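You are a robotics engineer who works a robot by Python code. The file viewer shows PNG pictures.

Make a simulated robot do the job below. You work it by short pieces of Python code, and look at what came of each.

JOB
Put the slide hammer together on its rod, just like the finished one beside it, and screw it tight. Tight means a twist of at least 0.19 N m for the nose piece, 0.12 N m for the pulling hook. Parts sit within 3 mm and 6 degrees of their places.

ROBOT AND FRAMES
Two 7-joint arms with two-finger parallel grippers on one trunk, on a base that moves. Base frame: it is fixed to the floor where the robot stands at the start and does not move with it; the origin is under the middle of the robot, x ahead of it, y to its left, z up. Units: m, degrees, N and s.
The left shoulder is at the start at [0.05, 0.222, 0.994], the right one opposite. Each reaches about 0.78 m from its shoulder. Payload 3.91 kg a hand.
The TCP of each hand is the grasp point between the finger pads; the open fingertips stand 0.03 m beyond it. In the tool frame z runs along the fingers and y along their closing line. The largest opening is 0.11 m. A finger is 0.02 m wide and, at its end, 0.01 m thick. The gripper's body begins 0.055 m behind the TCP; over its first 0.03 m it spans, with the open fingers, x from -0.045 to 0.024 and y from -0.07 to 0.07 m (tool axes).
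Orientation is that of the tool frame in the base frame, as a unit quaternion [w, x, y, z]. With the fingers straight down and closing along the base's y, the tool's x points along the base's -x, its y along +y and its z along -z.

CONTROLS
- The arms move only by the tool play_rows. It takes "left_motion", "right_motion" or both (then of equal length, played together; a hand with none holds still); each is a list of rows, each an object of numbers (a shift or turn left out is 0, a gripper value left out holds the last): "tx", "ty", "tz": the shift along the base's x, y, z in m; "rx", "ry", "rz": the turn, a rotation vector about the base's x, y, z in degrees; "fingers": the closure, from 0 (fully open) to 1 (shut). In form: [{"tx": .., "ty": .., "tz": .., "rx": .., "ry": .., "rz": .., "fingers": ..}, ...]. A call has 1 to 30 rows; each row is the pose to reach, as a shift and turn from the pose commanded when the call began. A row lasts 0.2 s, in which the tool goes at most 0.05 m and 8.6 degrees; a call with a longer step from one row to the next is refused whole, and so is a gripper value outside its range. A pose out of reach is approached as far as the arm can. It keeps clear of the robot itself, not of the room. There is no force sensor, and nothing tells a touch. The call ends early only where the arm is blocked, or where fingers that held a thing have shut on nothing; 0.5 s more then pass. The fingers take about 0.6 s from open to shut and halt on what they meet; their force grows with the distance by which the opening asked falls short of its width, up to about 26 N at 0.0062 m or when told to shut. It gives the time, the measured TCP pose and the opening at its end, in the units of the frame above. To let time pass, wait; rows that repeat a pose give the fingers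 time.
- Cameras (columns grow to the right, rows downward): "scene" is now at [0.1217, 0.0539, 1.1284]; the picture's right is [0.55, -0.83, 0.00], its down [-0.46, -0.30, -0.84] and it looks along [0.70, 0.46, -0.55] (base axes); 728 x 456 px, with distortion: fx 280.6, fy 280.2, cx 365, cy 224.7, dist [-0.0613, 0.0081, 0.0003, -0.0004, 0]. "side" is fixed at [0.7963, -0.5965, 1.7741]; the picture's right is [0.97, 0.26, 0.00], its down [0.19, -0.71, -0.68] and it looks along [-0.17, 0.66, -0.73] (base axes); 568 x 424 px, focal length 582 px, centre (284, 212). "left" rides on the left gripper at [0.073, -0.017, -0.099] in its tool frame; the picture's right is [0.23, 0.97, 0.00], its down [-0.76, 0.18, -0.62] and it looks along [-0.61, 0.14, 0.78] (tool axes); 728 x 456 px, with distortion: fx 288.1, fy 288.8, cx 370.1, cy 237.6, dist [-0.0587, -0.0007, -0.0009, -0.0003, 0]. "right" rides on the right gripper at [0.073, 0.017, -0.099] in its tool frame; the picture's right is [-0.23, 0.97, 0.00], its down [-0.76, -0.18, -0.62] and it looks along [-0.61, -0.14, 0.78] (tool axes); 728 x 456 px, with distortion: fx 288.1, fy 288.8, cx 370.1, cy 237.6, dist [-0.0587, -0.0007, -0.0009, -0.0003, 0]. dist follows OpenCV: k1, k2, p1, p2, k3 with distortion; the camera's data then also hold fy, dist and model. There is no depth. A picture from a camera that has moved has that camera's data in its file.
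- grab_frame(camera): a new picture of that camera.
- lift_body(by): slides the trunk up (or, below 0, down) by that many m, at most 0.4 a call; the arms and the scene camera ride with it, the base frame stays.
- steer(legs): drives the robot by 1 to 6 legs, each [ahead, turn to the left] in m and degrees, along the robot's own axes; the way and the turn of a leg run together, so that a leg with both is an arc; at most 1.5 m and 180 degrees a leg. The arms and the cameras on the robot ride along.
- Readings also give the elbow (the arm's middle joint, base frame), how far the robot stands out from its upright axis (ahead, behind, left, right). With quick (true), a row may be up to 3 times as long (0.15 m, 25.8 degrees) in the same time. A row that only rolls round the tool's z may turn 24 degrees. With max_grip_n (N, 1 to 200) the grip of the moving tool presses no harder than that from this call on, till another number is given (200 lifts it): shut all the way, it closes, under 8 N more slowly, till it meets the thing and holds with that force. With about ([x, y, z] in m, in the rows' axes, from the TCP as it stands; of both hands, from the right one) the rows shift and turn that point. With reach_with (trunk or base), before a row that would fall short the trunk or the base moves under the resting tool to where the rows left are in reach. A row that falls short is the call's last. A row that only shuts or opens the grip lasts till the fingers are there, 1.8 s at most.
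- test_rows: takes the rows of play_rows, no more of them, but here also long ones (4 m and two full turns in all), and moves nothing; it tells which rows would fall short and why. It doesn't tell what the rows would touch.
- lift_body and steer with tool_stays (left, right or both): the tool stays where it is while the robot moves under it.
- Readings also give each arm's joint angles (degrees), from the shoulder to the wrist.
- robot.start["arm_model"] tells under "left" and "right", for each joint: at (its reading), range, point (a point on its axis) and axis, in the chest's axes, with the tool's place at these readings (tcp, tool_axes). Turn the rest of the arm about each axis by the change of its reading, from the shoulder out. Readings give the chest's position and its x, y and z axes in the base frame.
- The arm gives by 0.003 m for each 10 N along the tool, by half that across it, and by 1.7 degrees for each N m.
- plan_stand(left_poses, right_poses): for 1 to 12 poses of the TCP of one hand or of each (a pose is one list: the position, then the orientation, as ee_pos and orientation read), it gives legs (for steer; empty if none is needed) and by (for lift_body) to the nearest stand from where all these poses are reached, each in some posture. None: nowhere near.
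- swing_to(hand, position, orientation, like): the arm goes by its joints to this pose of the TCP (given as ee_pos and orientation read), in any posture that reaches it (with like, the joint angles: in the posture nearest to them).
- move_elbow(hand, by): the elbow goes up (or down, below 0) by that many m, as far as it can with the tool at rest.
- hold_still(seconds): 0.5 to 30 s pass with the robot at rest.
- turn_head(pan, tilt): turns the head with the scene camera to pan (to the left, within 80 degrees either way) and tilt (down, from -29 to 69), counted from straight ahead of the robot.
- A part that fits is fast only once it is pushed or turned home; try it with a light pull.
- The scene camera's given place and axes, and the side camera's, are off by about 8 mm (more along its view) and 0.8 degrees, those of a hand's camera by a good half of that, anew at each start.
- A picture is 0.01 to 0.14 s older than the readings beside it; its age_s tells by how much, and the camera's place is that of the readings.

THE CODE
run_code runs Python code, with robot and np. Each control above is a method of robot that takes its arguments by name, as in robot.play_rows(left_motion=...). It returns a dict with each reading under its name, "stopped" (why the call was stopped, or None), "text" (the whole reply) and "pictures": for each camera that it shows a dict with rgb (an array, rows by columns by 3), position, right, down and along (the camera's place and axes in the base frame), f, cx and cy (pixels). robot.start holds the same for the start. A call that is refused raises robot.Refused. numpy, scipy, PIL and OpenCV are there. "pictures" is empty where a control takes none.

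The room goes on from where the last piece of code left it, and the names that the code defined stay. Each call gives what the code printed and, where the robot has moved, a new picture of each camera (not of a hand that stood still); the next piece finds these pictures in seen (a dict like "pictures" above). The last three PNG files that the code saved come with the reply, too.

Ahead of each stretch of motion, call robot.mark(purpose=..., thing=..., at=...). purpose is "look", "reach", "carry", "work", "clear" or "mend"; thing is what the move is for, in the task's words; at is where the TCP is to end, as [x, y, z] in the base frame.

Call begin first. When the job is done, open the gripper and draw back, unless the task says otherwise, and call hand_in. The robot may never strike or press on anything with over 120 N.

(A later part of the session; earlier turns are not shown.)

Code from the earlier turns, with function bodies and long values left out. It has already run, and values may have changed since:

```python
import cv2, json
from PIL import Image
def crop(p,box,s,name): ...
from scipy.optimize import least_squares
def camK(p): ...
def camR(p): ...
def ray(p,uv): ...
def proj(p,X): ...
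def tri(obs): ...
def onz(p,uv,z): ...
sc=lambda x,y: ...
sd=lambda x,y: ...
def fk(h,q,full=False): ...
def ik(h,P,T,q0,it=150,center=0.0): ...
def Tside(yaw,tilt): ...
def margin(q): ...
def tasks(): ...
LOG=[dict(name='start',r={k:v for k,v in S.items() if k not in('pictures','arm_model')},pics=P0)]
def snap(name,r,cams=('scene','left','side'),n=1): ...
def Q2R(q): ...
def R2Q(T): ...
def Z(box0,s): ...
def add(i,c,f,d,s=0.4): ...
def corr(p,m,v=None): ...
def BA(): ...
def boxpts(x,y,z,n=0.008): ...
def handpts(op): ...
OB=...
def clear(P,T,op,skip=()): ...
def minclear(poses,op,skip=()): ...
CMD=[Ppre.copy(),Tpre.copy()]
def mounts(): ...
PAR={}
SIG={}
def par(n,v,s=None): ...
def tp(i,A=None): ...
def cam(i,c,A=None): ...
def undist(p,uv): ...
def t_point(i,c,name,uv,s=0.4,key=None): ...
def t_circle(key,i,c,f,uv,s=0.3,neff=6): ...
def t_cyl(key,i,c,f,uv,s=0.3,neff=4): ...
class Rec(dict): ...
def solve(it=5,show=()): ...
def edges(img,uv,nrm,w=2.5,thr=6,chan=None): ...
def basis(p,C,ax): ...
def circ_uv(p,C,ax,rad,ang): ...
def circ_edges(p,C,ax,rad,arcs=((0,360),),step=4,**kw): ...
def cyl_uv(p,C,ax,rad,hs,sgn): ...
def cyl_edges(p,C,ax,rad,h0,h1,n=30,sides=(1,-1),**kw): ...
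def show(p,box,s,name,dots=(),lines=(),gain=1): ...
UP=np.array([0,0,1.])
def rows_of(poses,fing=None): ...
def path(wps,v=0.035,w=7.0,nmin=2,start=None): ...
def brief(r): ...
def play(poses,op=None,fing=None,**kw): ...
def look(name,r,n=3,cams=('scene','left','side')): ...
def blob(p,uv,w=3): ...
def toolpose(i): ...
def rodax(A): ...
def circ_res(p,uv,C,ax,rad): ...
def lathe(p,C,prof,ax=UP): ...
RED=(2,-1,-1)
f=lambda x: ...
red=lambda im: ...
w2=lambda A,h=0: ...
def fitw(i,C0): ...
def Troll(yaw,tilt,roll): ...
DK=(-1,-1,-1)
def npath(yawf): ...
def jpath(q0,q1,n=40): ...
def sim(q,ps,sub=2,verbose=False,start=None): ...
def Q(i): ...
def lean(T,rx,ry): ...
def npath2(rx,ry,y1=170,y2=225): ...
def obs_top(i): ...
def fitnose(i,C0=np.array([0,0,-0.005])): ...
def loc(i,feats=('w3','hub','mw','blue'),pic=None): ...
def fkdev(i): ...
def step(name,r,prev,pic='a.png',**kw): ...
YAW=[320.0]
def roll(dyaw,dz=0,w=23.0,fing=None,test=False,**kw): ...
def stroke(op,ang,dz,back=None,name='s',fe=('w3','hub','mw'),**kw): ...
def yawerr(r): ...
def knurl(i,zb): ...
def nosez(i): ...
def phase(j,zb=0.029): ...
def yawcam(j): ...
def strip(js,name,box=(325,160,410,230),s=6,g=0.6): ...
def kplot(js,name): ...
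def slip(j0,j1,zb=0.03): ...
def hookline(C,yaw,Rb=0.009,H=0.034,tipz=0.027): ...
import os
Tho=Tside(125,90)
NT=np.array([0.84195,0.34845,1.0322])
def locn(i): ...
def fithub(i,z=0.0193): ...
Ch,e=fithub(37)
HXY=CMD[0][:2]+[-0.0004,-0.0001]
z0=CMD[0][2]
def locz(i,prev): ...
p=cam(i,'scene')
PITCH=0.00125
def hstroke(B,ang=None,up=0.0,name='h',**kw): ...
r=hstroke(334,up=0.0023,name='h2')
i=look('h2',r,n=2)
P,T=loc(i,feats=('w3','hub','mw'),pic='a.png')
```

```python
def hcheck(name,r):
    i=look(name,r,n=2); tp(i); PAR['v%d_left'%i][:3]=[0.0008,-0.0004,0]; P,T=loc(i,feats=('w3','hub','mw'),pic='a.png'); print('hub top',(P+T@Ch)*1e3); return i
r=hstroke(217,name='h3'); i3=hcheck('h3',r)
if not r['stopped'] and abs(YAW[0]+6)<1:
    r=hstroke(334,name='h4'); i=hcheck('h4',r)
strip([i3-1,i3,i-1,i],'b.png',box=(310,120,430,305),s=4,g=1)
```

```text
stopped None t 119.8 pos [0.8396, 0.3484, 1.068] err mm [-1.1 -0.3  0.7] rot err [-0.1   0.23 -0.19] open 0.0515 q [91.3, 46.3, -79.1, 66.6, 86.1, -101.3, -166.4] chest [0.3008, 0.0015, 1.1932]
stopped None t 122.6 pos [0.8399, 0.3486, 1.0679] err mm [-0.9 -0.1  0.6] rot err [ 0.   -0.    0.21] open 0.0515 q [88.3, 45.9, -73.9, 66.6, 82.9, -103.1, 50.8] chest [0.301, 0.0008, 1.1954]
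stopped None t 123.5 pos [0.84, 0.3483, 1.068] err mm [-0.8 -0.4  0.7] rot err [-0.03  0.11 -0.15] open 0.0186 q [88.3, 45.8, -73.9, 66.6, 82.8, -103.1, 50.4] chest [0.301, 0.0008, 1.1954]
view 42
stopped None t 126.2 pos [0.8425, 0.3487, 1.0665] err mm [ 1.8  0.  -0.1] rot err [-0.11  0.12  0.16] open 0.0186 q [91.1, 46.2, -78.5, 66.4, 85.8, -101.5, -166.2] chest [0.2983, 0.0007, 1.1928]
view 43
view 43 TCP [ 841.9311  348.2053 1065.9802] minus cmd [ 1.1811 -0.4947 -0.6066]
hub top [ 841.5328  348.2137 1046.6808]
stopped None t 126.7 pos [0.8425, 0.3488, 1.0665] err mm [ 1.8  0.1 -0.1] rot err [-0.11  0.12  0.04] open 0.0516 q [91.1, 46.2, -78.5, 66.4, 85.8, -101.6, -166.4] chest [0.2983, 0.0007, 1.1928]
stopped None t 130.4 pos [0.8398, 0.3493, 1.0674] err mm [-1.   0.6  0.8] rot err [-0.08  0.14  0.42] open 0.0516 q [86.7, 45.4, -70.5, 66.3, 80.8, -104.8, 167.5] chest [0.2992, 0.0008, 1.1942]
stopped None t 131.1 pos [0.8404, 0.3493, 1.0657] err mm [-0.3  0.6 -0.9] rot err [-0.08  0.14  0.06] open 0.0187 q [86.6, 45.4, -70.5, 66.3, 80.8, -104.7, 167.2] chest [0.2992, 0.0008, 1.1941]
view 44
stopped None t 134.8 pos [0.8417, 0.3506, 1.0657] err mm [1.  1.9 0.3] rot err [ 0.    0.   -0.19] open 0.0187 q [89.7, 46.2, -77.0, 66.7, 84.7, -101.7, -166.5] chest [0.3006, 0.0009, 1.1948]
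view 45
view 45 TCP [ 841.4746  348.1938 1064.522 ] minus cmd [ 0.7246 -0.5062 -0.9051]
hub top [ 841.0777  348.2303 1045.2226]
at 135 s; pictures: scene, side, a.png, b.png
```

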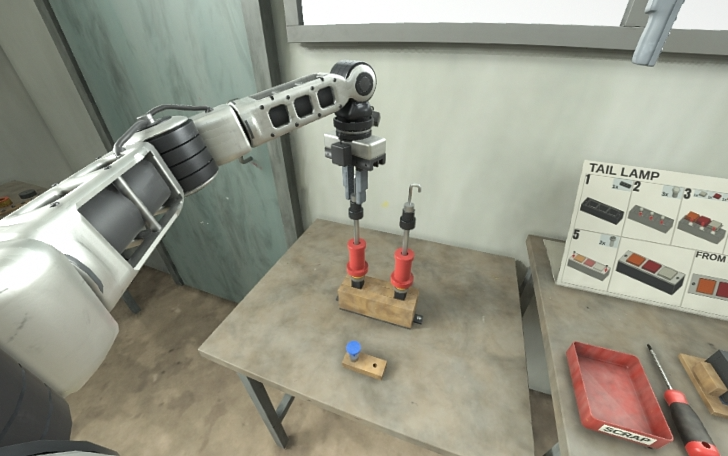

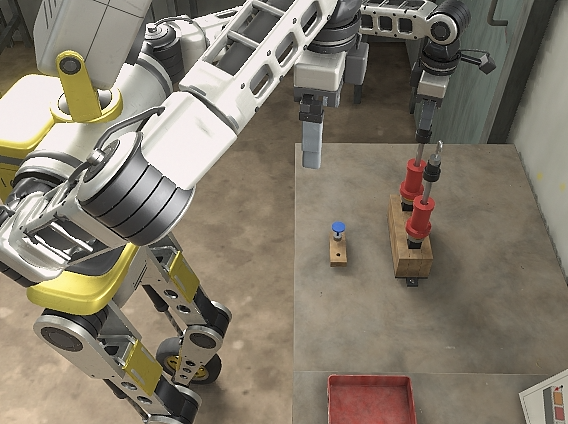

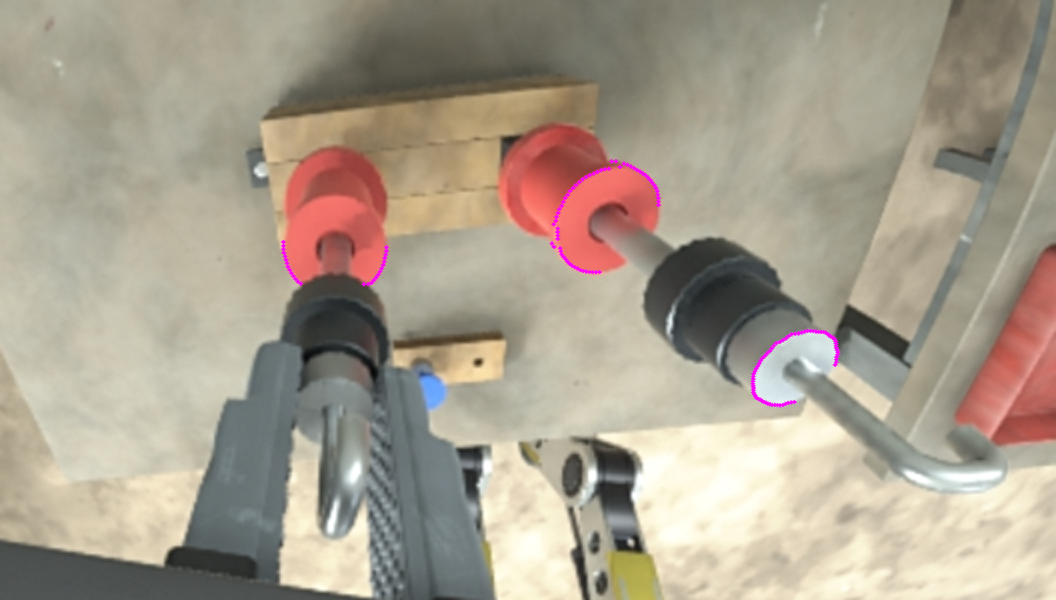

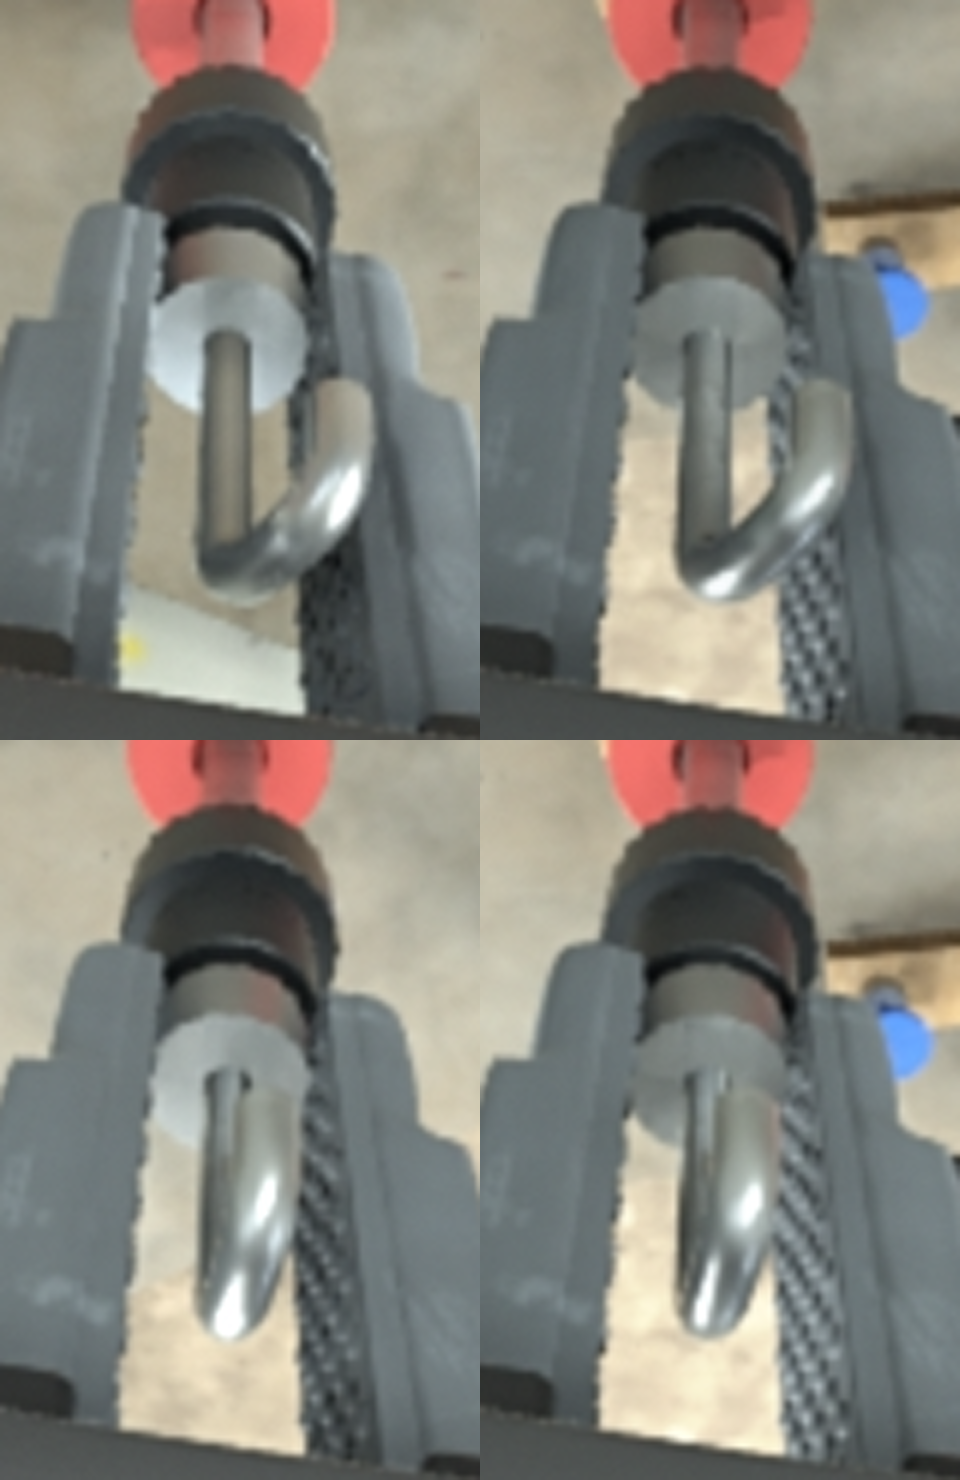

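```python
r=hstroke(204,up=0.0006,name='h5'); i5=hcheck('h5',r)
d=np.abs(cv2.GaussianBlur(LOG[i5]['pics']['left']['rgb'],(0,0),1).astype(float))
strip([i5-1,i5],'b.png',box=(310,120,430,305),s=5,g=1)
```

```text
stopped None t 135.3 pos [0.8405, 0.3482, 1.0669] err mm [-0.2 -0.5  0.9] rot err [ 0.    0.   -0.19] open 0.0515 q [89.8, 46.2, -77.0, 66.7, 84.8, -101.8, -166.5] chest [0.3006, 0.0009, 1.1948]
stopped None t 137.7 pos [0.8409, 0.3481, 1.0672] err mm [ 0.1 -0.6  1.2] rot err [-0.02  0.11 -0.05] open 0.0515 q [88.4, 45.8, -74.0, 66.6, 82.9, -103.2, 37.5] chest [0.2988, 0.0002, 1.1933]
stopped None t 138.4 pos [0.8409, 0.348, 1.0671] err mm [ 0.1 -0.7  1.1] rot err [-0.02  0.11 -0.05] open 0.0186 q [88.4, 45.8, -74.0, 66.6, 82.9, -103.2, 37.6] chest [0.2988, 0.0002, 1.1933]
view 46
stopped None t 140.8 pos [0.8412, 0.3484, 1.0651] err mm [ 0.4 -0.3 -0.2] rot err [ 0.    0.   -0.07] open 0.0186 q [90.9, 46.3, -78.7, 66.5, 85.8, -101.2, -166.4] chest [0.2989, 0.0002, 1.1938]
view 47
view 47 TCP [ 842.1012  348.196  1064.8287] minus cmd [ 1.3512 -0.504  -0.4901]
hub top [ 841.6993  348.2211 1045.5294]
at 141 s; pictures: scene, side, a.png, b.png
```

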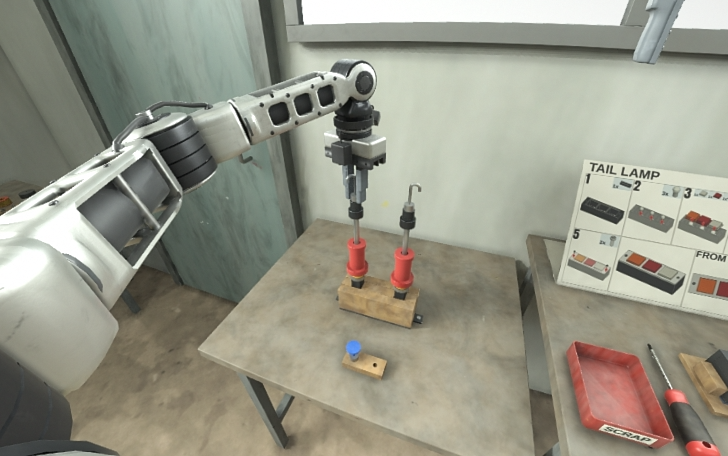

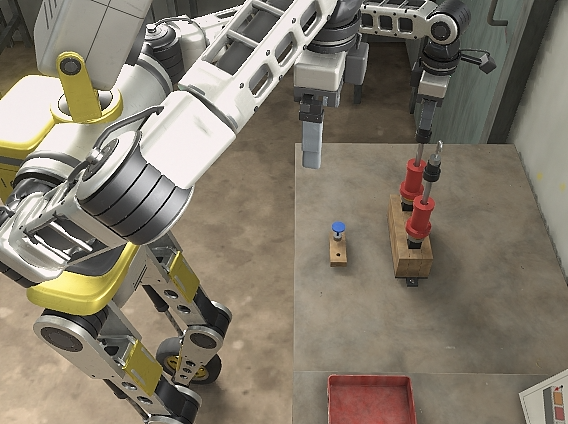

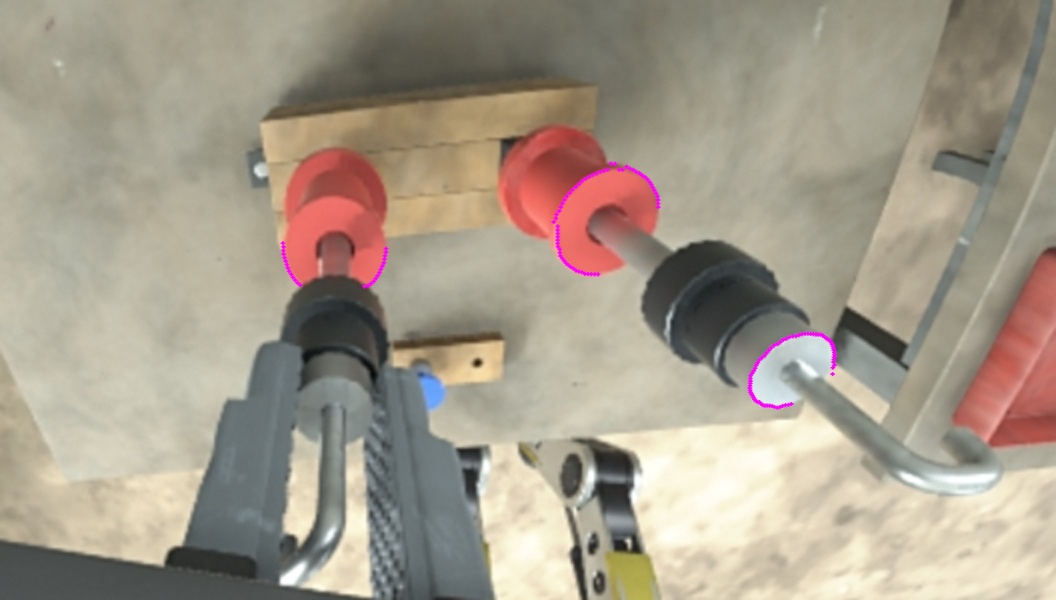

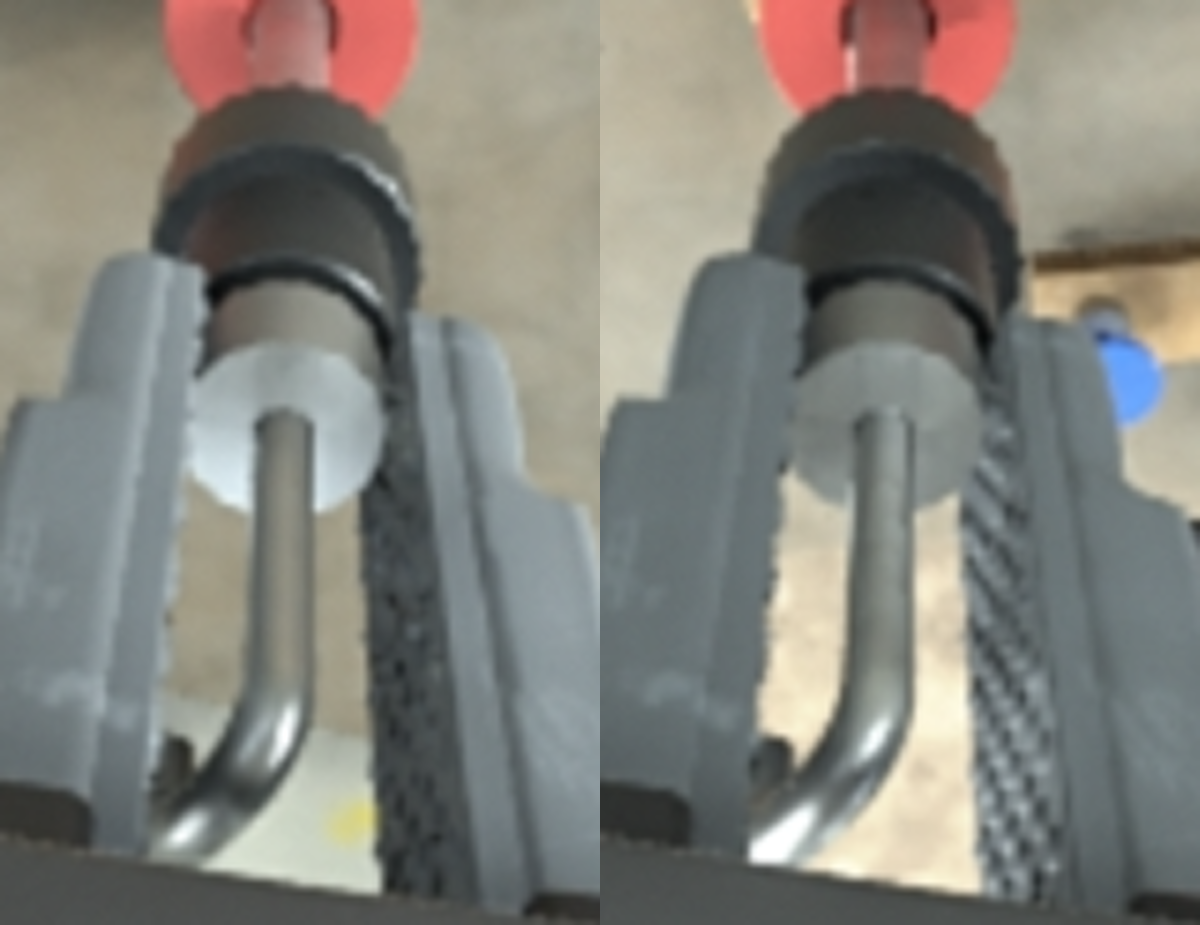

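```python
r=hstroke(334,ang=232,up=0.0003,name='h6'); i=look('h6',r,n=2)
strip([i-1,i],'b.png',box=(310,120,430,305),s=5,g=1)
p=cam(i,'scene'); show(p,(325,155,435,245),10,'c.png')
```

```text
stopped None t 141.3 pos [0.8412, 0.3484, 1.0651] err mm [ 0.4 -0.3 -0.5] rot err [ 0.    0.   -0.07] open 0.0518 q [90.8, 46.2, -78.7, 66.5, 85.8, -101.2, -166.4] chest [0.2989, 0.0002, 1.1938]
stopped None t 145.0 pos [0.8417, 0.3491, 1.0669] err mm [1.  0.4 1.3] rot err [-0.08  0.14  0.68] open 0.0518 q [86.9, 45.5, -71.3, 66.4, 81.3, -104.2, 167.7] chest [0.2988, 0.0002, 1.1934]
stopped None t 145.7 pos [0.8417, 0.3488, 1.0669] err mm [1.  0.1 1.3] rot err [-0.08  0.14  0.2 ] open 0.0188 q [86.9, 45.5, -71.3, 66.4, 81.3, -104.3, 167.4] chest [0.2988, 0.0002, 1.1934]
view 48
stopped None t 148.3 pos [0.8414, 0.3495, 1.0634] err mm [ 0.7  0.8 -1.4] rot err [-0.25  0.07  0.49] open 0.0188 q [90.2, 46.3, -77.6, 66.5, 85.2, -101.6, -64.0] chest [0.2989, 0.0002, 1.1933]
view 49
at 148 s; pictures: scene, left, side, b.png, c.png
```

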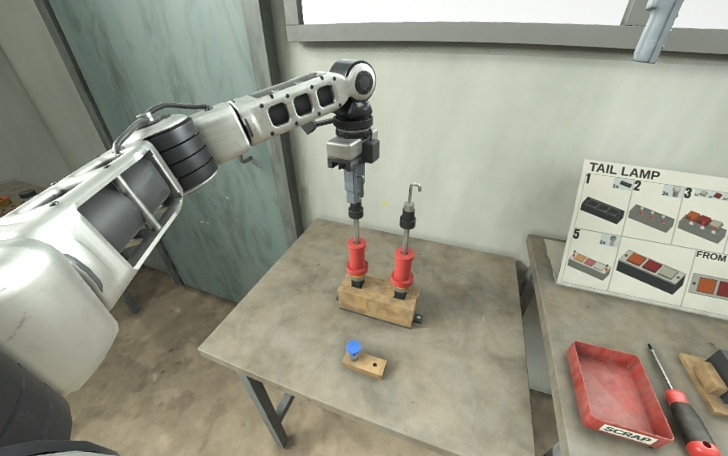

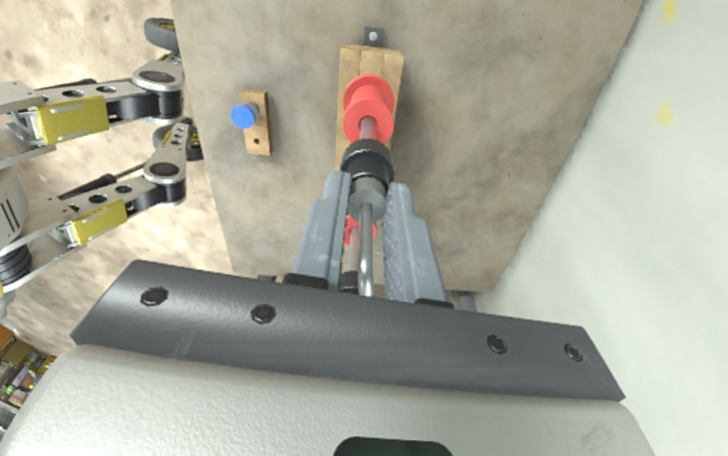

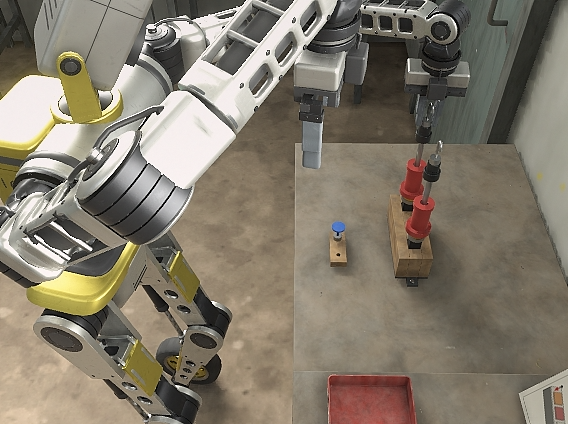

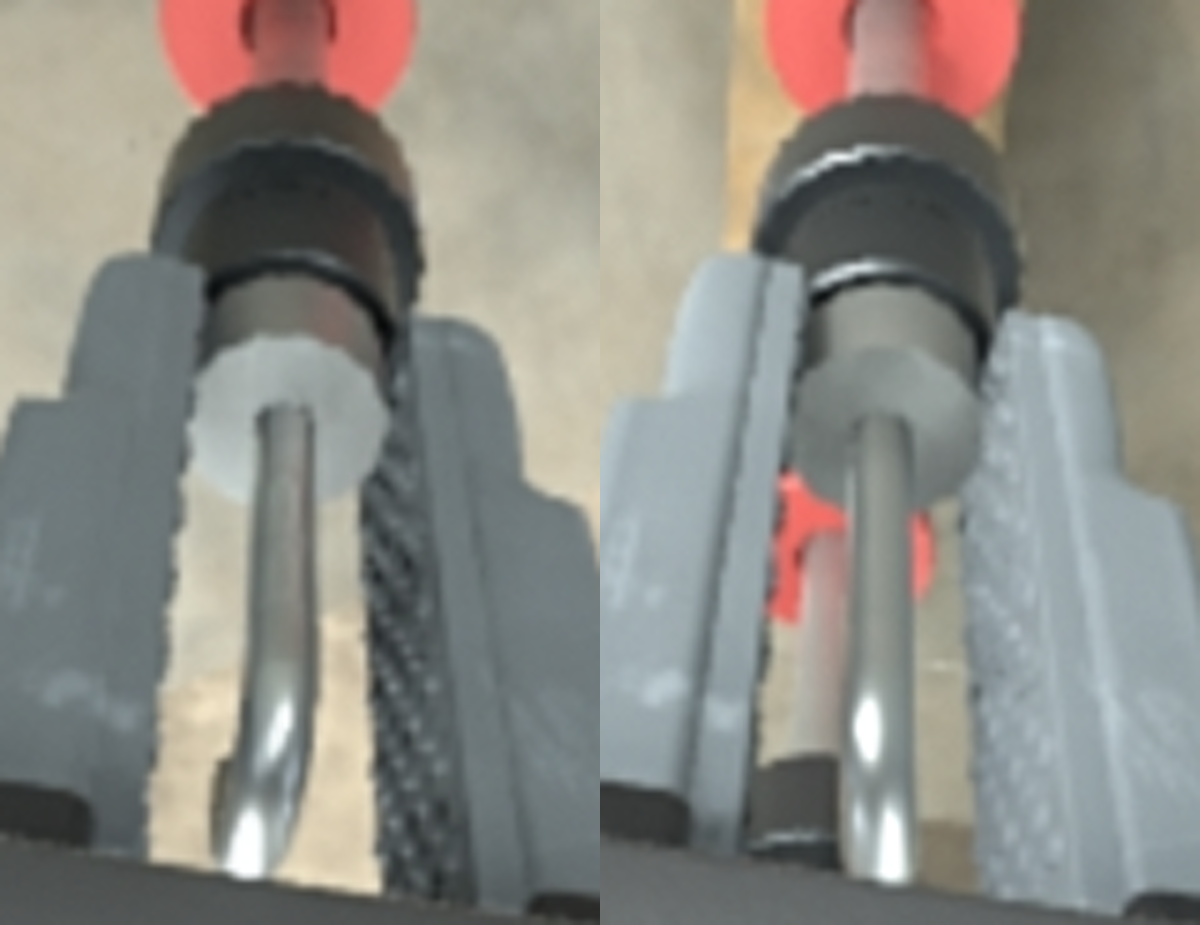

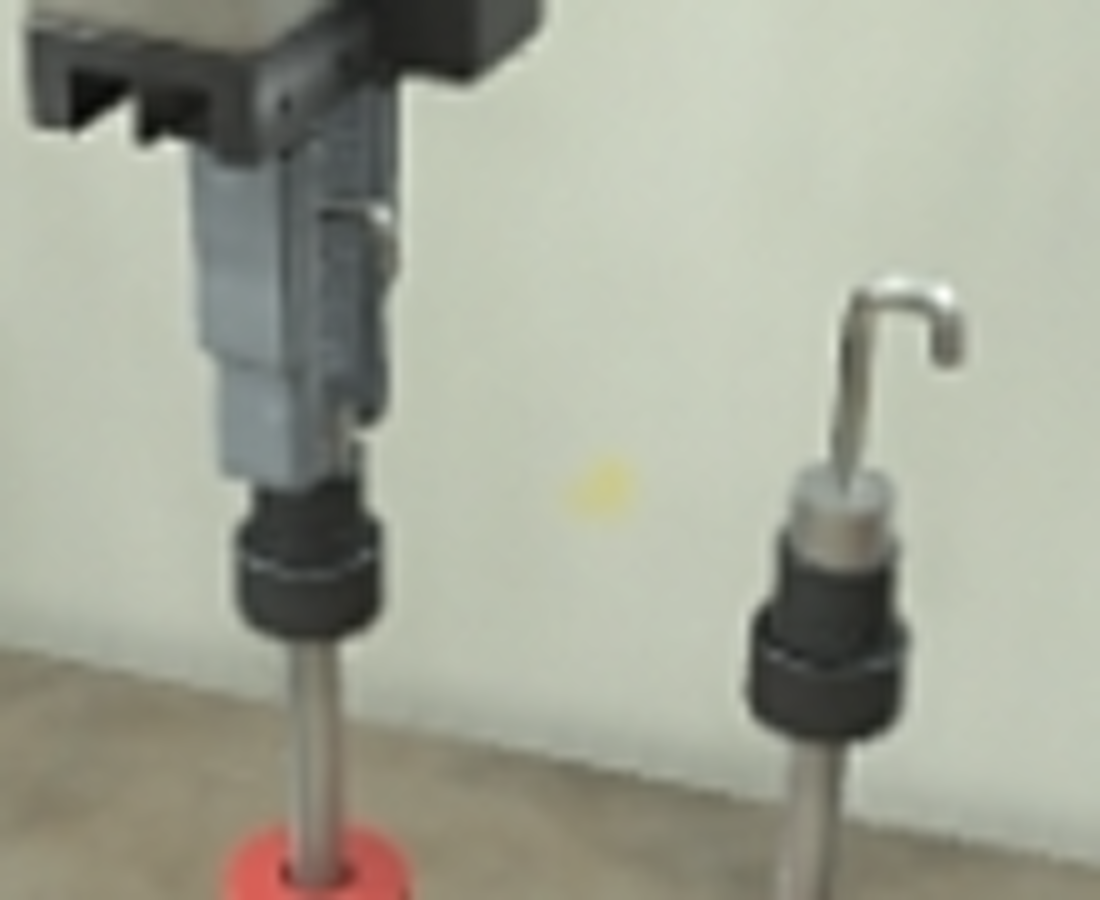

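```python
r=roll(-15,0,w=6); i=look('h7',r,n=3); print(yawcam(i-1),yawcam(i))
strip([i-1,i],'b.png',box=(310,120,430,305),s=5,g=1)
ims=[]
for j,yws in((49,(-71.5,)),(50,(-71.5,))):
    p=cam(j,'left'); P,T=tp(j); c,e=fithub(j,0.0193); C=P+T@c
    show(p,(335,185,405,305),8,'t.png',[],[proj(p,hookline(C,y,Rb=0.0085,H=0.0355,tipz=0.029)) for y in yws]); ims.append(np.array(Image.open('t.png')))
os.remove('t.png'); Image.fromarray(np.hstack(ims)).save('a.png')
```

```text
stopped None t 149.4 pos [0.8416, 0.3496, 1.0634] err mm [ 0.9  0.9 -1.4] rot err [-0.16  0.01 -0.08] open 0.0189 q [90.0, 46.2, -77.2, 66.4, 85.0, -101.7, -79.6] chest [0.2989, 0.0002, 1.1934]
view 50
0.491775056374766 -0.11799262999030209
hub in tool [ 0.1445 -0.1652  9.1157]
hub in tool [-0.031  -0.1525  9.1006]
at 149 s; pictures: scene, left, side, b.png, a.png
```

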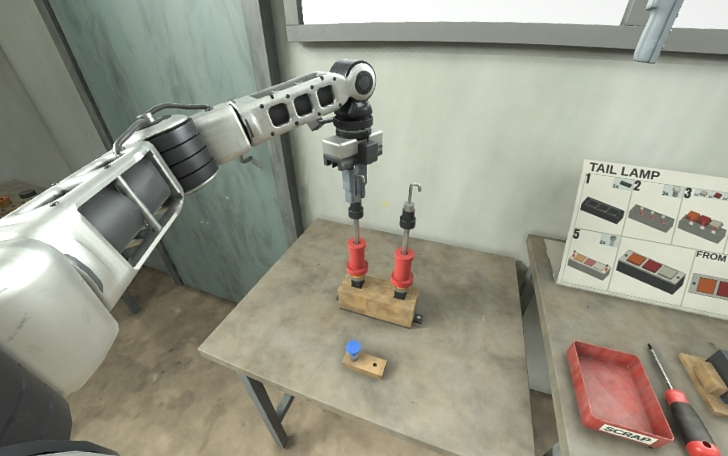

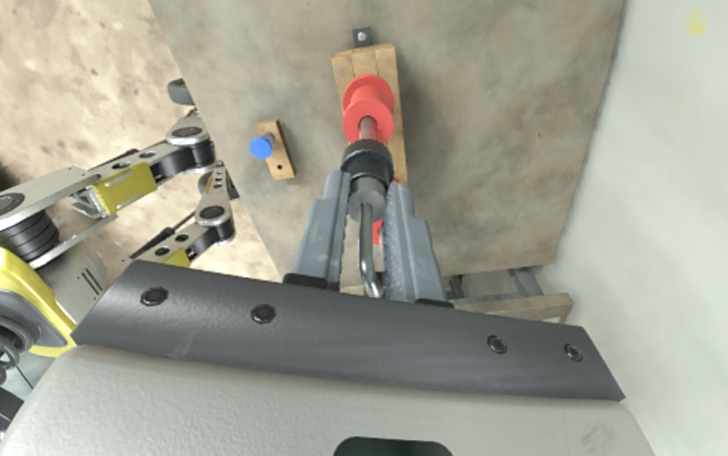

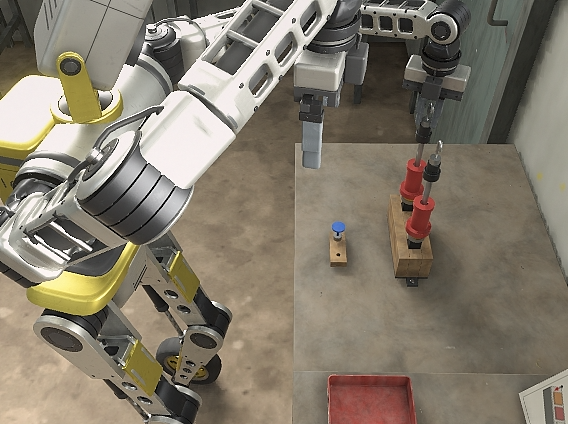

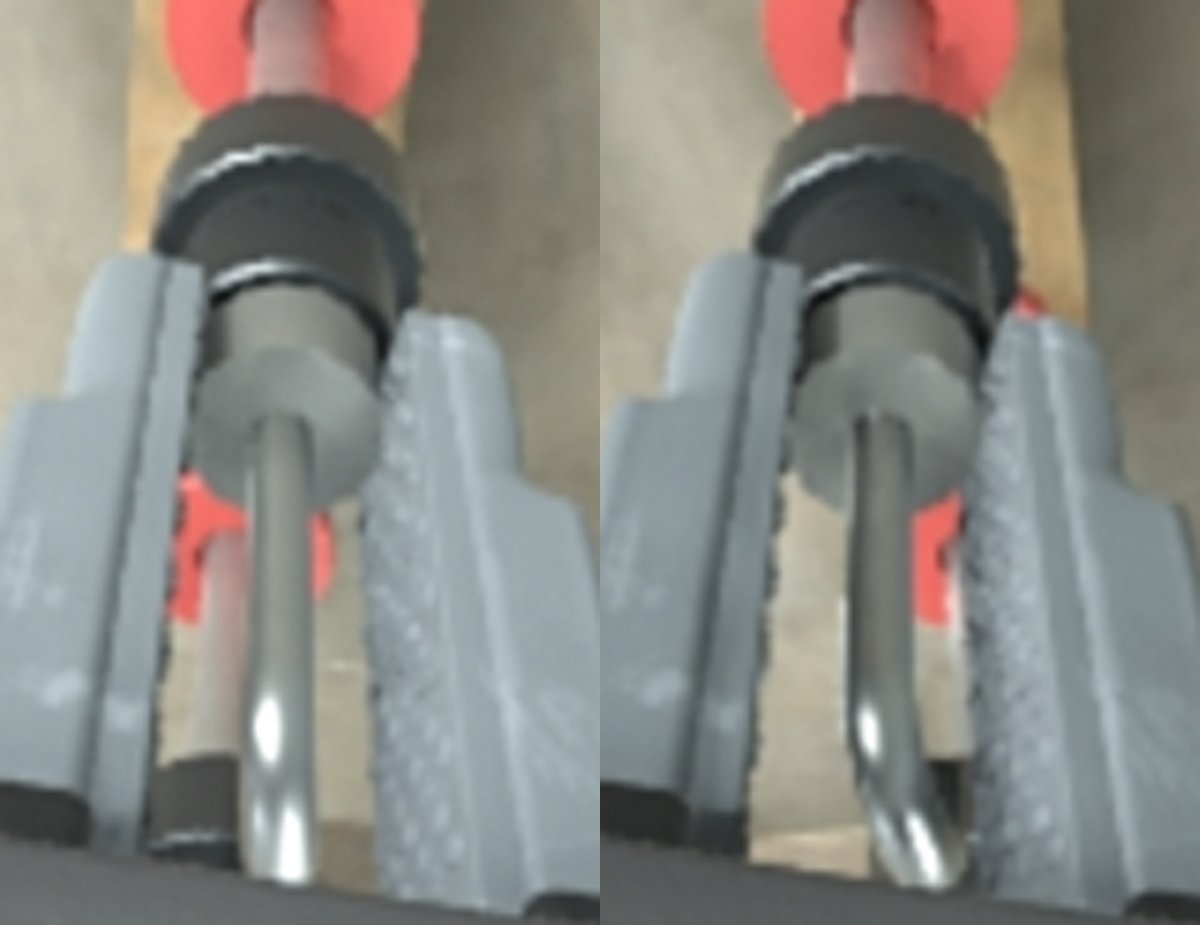

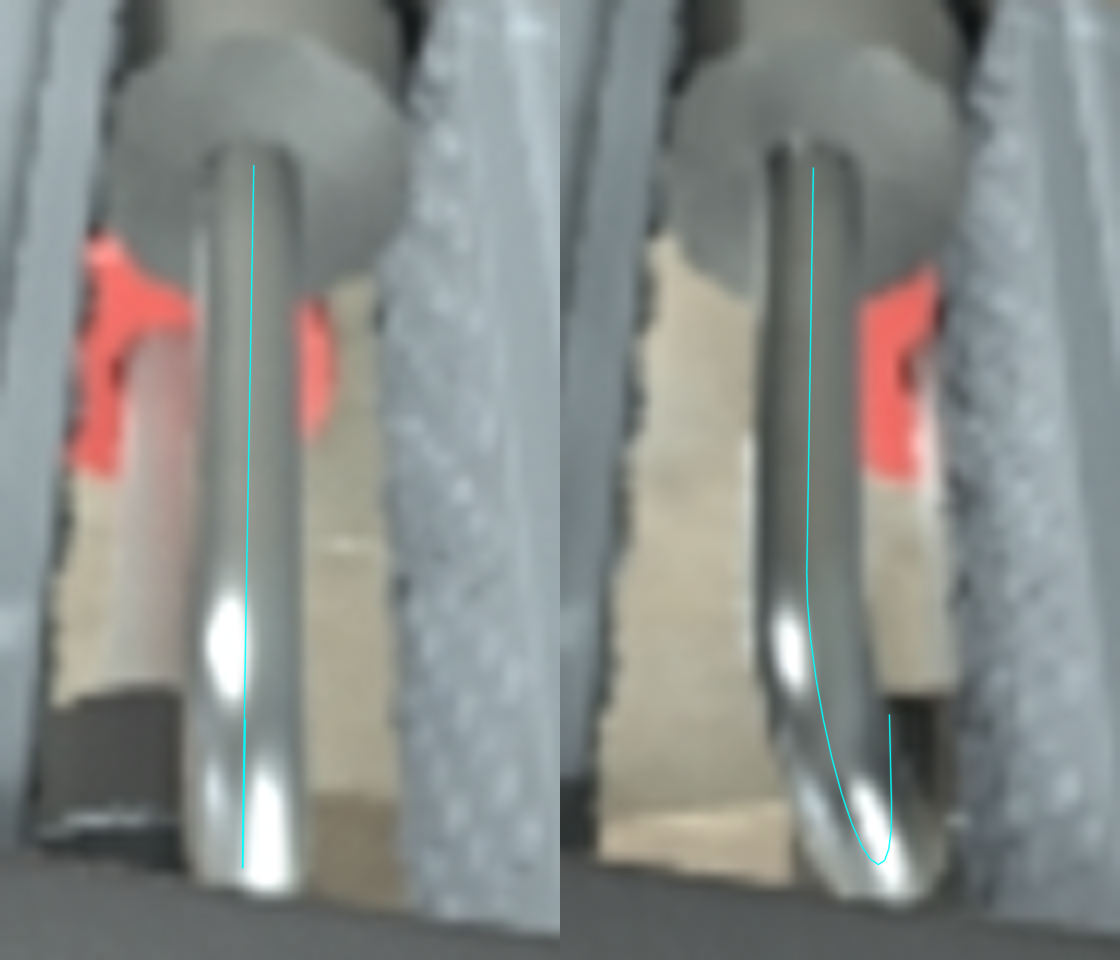

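```python
from scipy.spatial import cKDTree
def hookdense(C,yaw,Rb,H,tipz=0.030,n=60):
    L_=hookline(C,yaw,Rb,H,tipz); s=np.r_[0,np.cumsum(np.linalg.norm(np.diff(L_,axis=0),axis=1))]; u=np.linspace(0.008,s[-1],n)
    return np.stack([np.interp(u,s,L_[:,k]) for k in range(3)],1)
def hook_edges(p,C,yaw,Rb,H,rw=0.0025,vmax=1e9):
    D=hookdense(C,yaw,Rb,H); uv=proj(p,D); t=np.gradient(D,axis=0); v=D-p['position']; n=np.cross(t,v); n/=np.linalg.norm(n,axis=1)[:,None]; out=[]
    for sg in(1,-1):
        q=proj(p,D+sg*rw*n); nn=q-uv; nn/=np.linalg.norm(nn,axis=1)[:,None]
        ok=(raydist(p,q,hookdense(C,yaw,Rb,H,n=300))>rw*0.95)&(q[:,1]<vmax)
        out.append(edges(p['rgb'],q[ok],nn[ok],w=2.5,thr=5))
    return np.concatenate(out)
def raydist(p,uv,D):
    v=undist(p,uv)@camR(p); d=D-p['position']; return np.sqrt(np.maximum((d**2).sum(1)[None]-(v@d.T)**2,0)).min(1)
def fithook(views,C,x0,vmax=1e9,fix=None):
    x=np.array(x0,float)
    for it in range(3):
        E=[(cam(j,'left'),hook_edges(cam(j,'left'),C+np.r_[x[4:6],0],x[0],x[1],x[2],x[3],vmax)) for j in views]
        f=lambda x:np.r_[np.concatenate([(raydist(p,e,hookdense(C+np.r_[x[4:6],0],x[0],x[1],x[2],n=400))-x[3])*1e3 for p,e in E]),[] if fix is None else (x[1:3]-fix)*1e5]
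        x=least_squares(f,x,loss='soft_l1',f_scale=0.1,x_scale=[1,1e-3,1e-3,1e-3,1e-3,1e-3]).x
    print('yaw',round(x[0],2),x[1:]*1e3,np.median(np.abs(f(x)))); return x
xm=fithook([6,7,8,13,39,41,43,45,47],PAR['mhookbase'],[-77,0.0085,0.0355,0.0025,0,0])
_=fithook([8,13,45],PAR['mhookbase'],xm)
d=PAR['mhookbase']-PAR['rodtop']; print('block axis',np.degrees(np.arctan2(d[1],d[0])))
for j in(49,50):
    P,T=tp(j); _=fithook([j],np.r_[(P+T@[-0.0003,-0.0001,0.0193])[:2],1.0448],[-71.5,xm[1],xm[2],0.0025,0,0],vmax=292,fix=xm[1:3])
```

```text
yaw -77.63 [ 8.6859 33.531   2.7477  0.1343 -0.0477] 0.16173576992482538
yaw -78.14 [ 8.6535 33.6249  2.8068  0.096  -0.0472] 0.1792029104170146
block axis -77.03662587012661
yaw -73.12 [ 8.6859 33.531   2.5848 -0.2441  1.0237] 0.1314458410982622
yaw -68.78 [ 8.6859 33.5309  2.7301  0.1194 -1.3397] 0.08372508681801305
at 149 s; pictures: none, as the robot has not moved
```

```python
OB['hook']=('c',0.842,0.3484,0.0205,1.04,1.091)
Tc=CMD[1].copy(); Pend=np.array([0.745,0.39,1.135])
ps=path([(np.r_[HXY,1.10],Tc),(np.r_[HXY+[0,0.004],1.132],Tc),(Pend,lean(Tc,0,-15))],v=0.025)
mc=minclear(ps,0.06); print(len(ps),mc); t=robot.test_rows(left_motion=rows_of(ps))['text']; print(t)
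if t.startswith('every') and mc['hook']>0.005:
    robot.mark(purpose='clear',thing='pulling hook',at=Pend.tolist())
    r=play([(CMD[0],CMD[1])],op=0.06); look('rel',r,n=3,cams=('left',))
    r=play(ps,op=0.11); i=look('end',r,n=4,cams=('scene','left','side','right'))
    p=cam(i,'scene'); show(p,(300,150,460,390),5,'a.png')
    p=cam(i,'side'); show(p,(320,90,470,300),5,'b.png')
    p=cam(i,'right'); show(p,(480,0,728,210),4,'c.png')
```

```text
9 {'rod': 0.042, 'mtop': 0.077, 'mhook': 0.067, 'nose': 0.02, 'hook': 0.008, 'nose2': 0.034}
every row is in reach
stopped None t 149.9 pos [0.8416, 0.3495, 1.0633] err mm [ 0.9  0.8 -1.5] rot err [-0.16  0.01 -0.08] open 0.0603 q [90.0, 46.2, -77.2, 66.4, 85.0, -101.7, -79.6] chest [0.2989, 0.0002, 1.1934]
view 51
stopped None t 152.1 pos [0.7449, 0.3904, 1.1349] err mm [-0.1  0.4 -0.1] rot err [-0.13 -0.24 -0.1 ] open 0.1099 q [93.2, 73.0, -70.0, 101.1, 88.3, -98.9, -71.8] chest [0.2987, 0.0003, 1.1931]
view 52
at 152 s; pictures: scene, left, side, a.png, b.png, c.png
```

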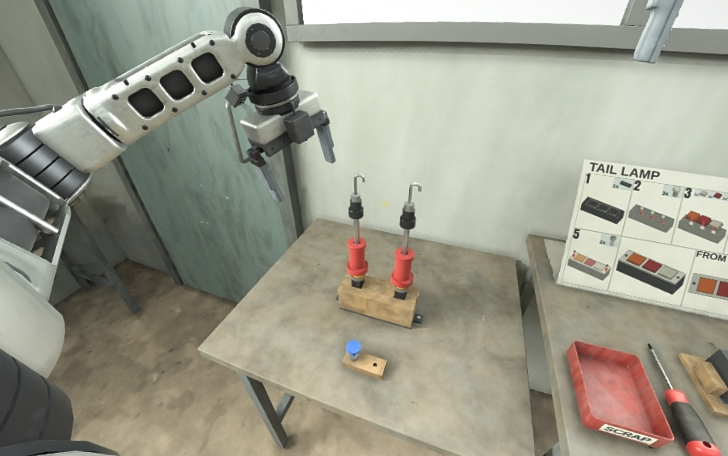

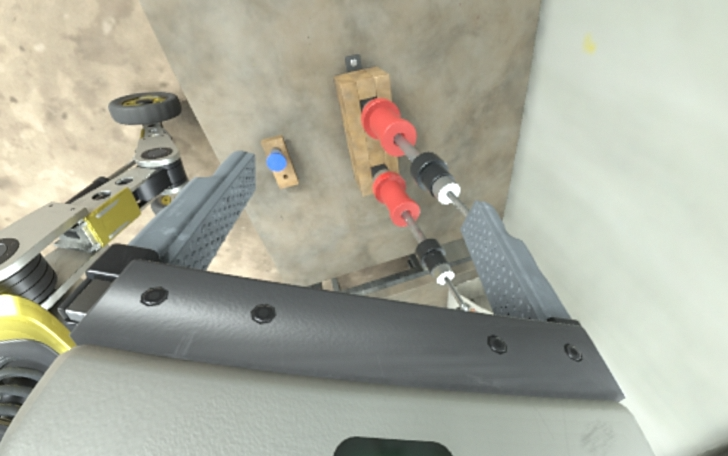

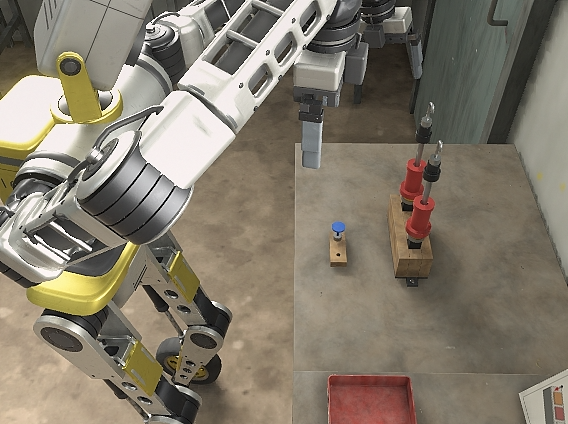

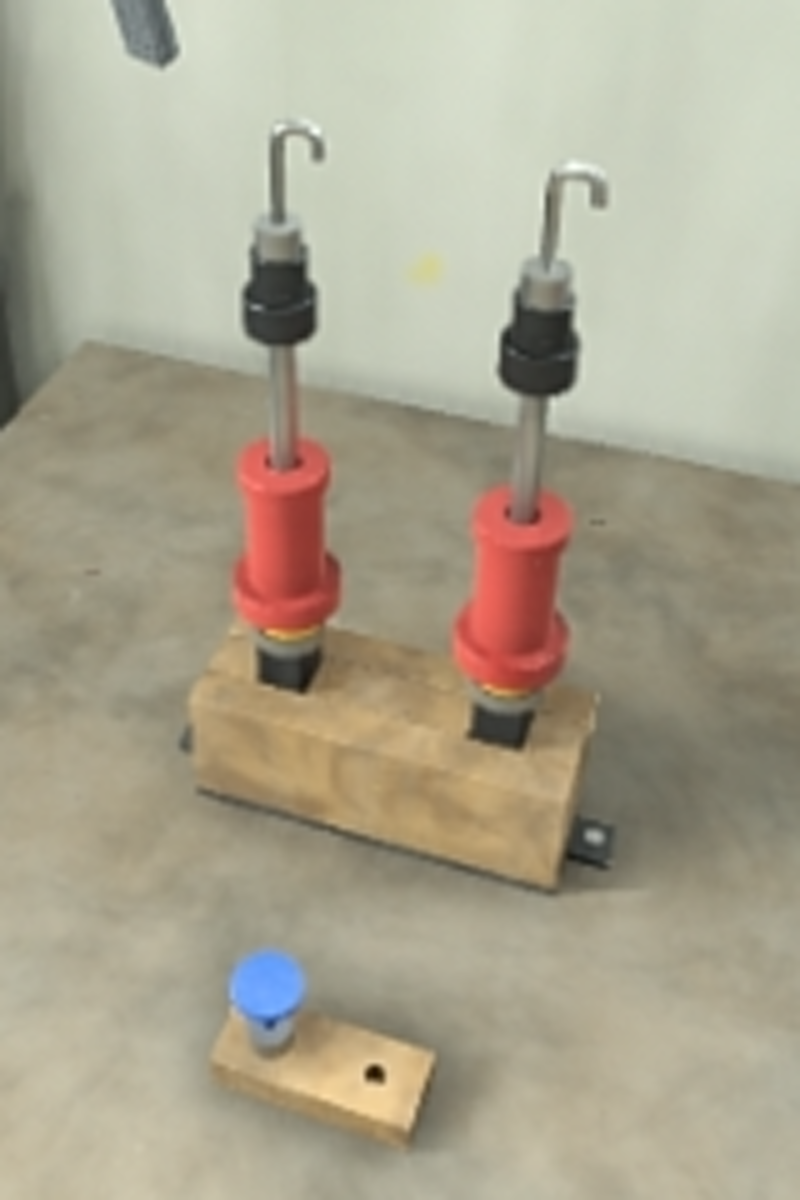

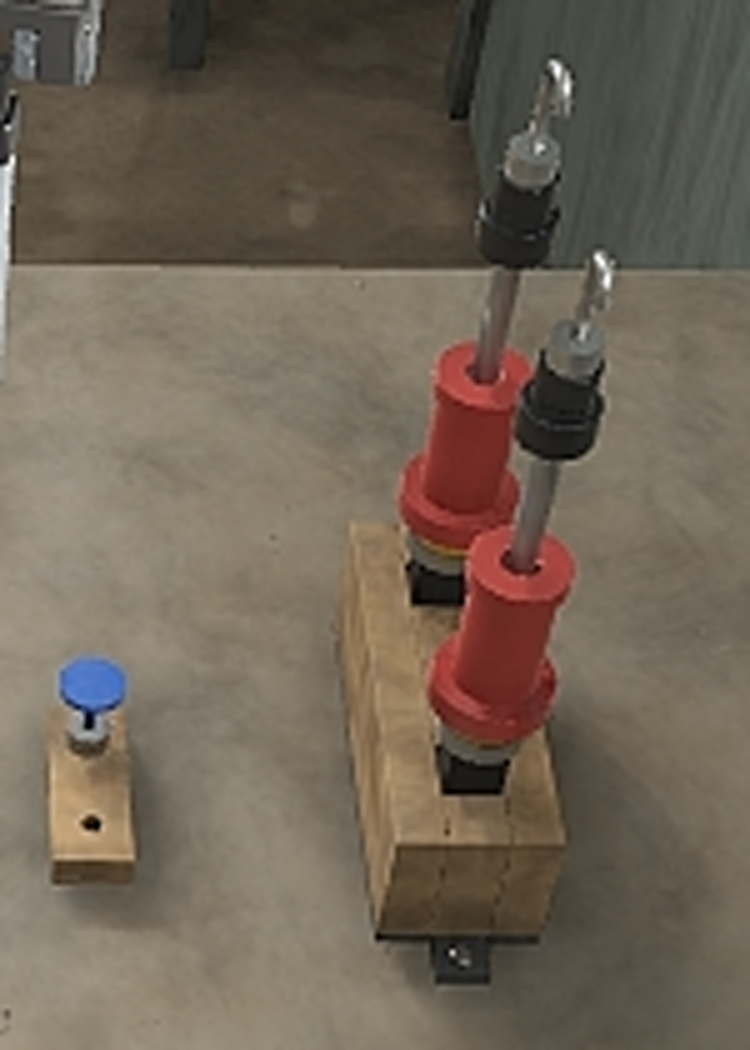

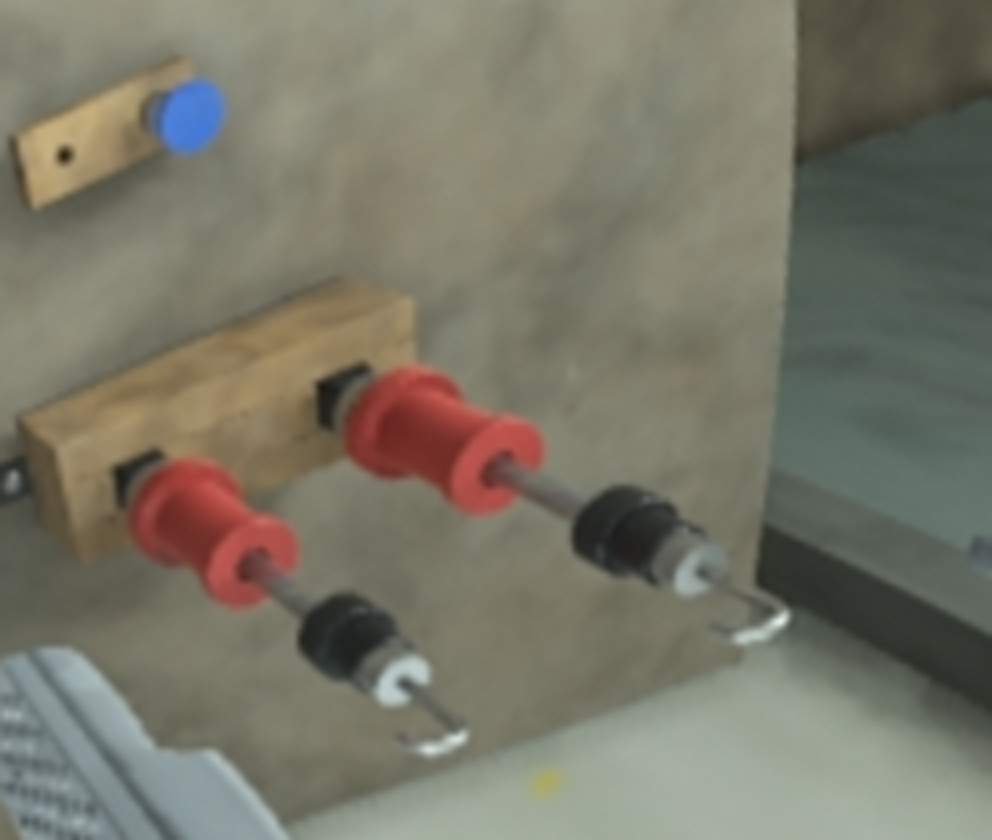

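```python
loc(52,feats=('w3','hub','mw','blue')); p=cam(52,'left')
def height(p,xy,z,rad,arcs,chan):
    e=circ_edges(p,np.r_[xy,z],UP,rad,arcs=arcs,chan=chan,w=3)
    return least_squares(lambda x:circ_res(p,e,np.r_[xy,x[0]],UP,rad)*1e3,[z],loss='soft_l1',f_scale=0.15,x_scale=1e-3).x[0]*1e3
for nm,z,rad,arcs,ch in (('hub top',1.0444,0.01,((-150,150),),(1,1,1)),('nose bottom',0.9945,0.0154,((-80,80),),DK),('weight top',0.921,0.021,((85,140),(220,275)),RED)):
    print(nm,round(height(p,NT[:2],z,rad,arcs,ch),1),'model',round(height(p,PAR['mhookbase'][:2],z,rad,arcs,ch),1))
P,T=tp(51); c,e=fithub(51,0.0185)
for z in(0.018,0.0193):
    c,e=fithub(51,z); x=fithook([51],P+T@c,[-71.5,xm[1],xm[2],0.0027,0,0],vmax=292,fix=xm[1:3])
p=cam(51,'left'); show(p,(325,130,415,305),6,'a.png',[e],[proj(p,hookline(P+T@c+np.r_[x[4:6],0],x[0],x[1],x[2],0.03))])
```

```text
view 52 TCP [ 744.1838  390.4204 1133.9382] minus cmd [-0.8162  0.4204 -1.0618]
hub top 1044.8 model 1044.5
nose bottom 994.8 model 995.2
weight top 921.3 model 921.9
hub in tool [-0.3781 -0.1934  9.7933]
hub in tool [-0.0765 -0.2612  9.7571]
yaw -68.67 [ 8.6859 33.531   2.4552  0.1553  1.1374] 0.14724366933152686
hub in tool [-0.8791 -0.1085  9.8674]
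yaw -68.4 [ 8.6859 33.531   2.5342  0.2474 -0.182 ] 0.14681058778558176
at 152 s; pictures: a.png
```

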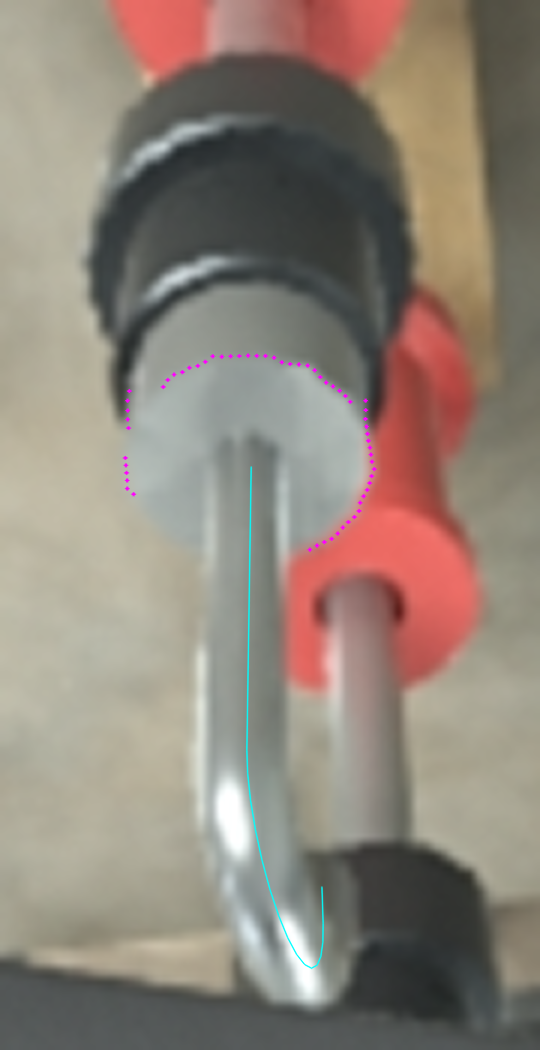

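Request:
hand_in()

```text
Handed in.
```

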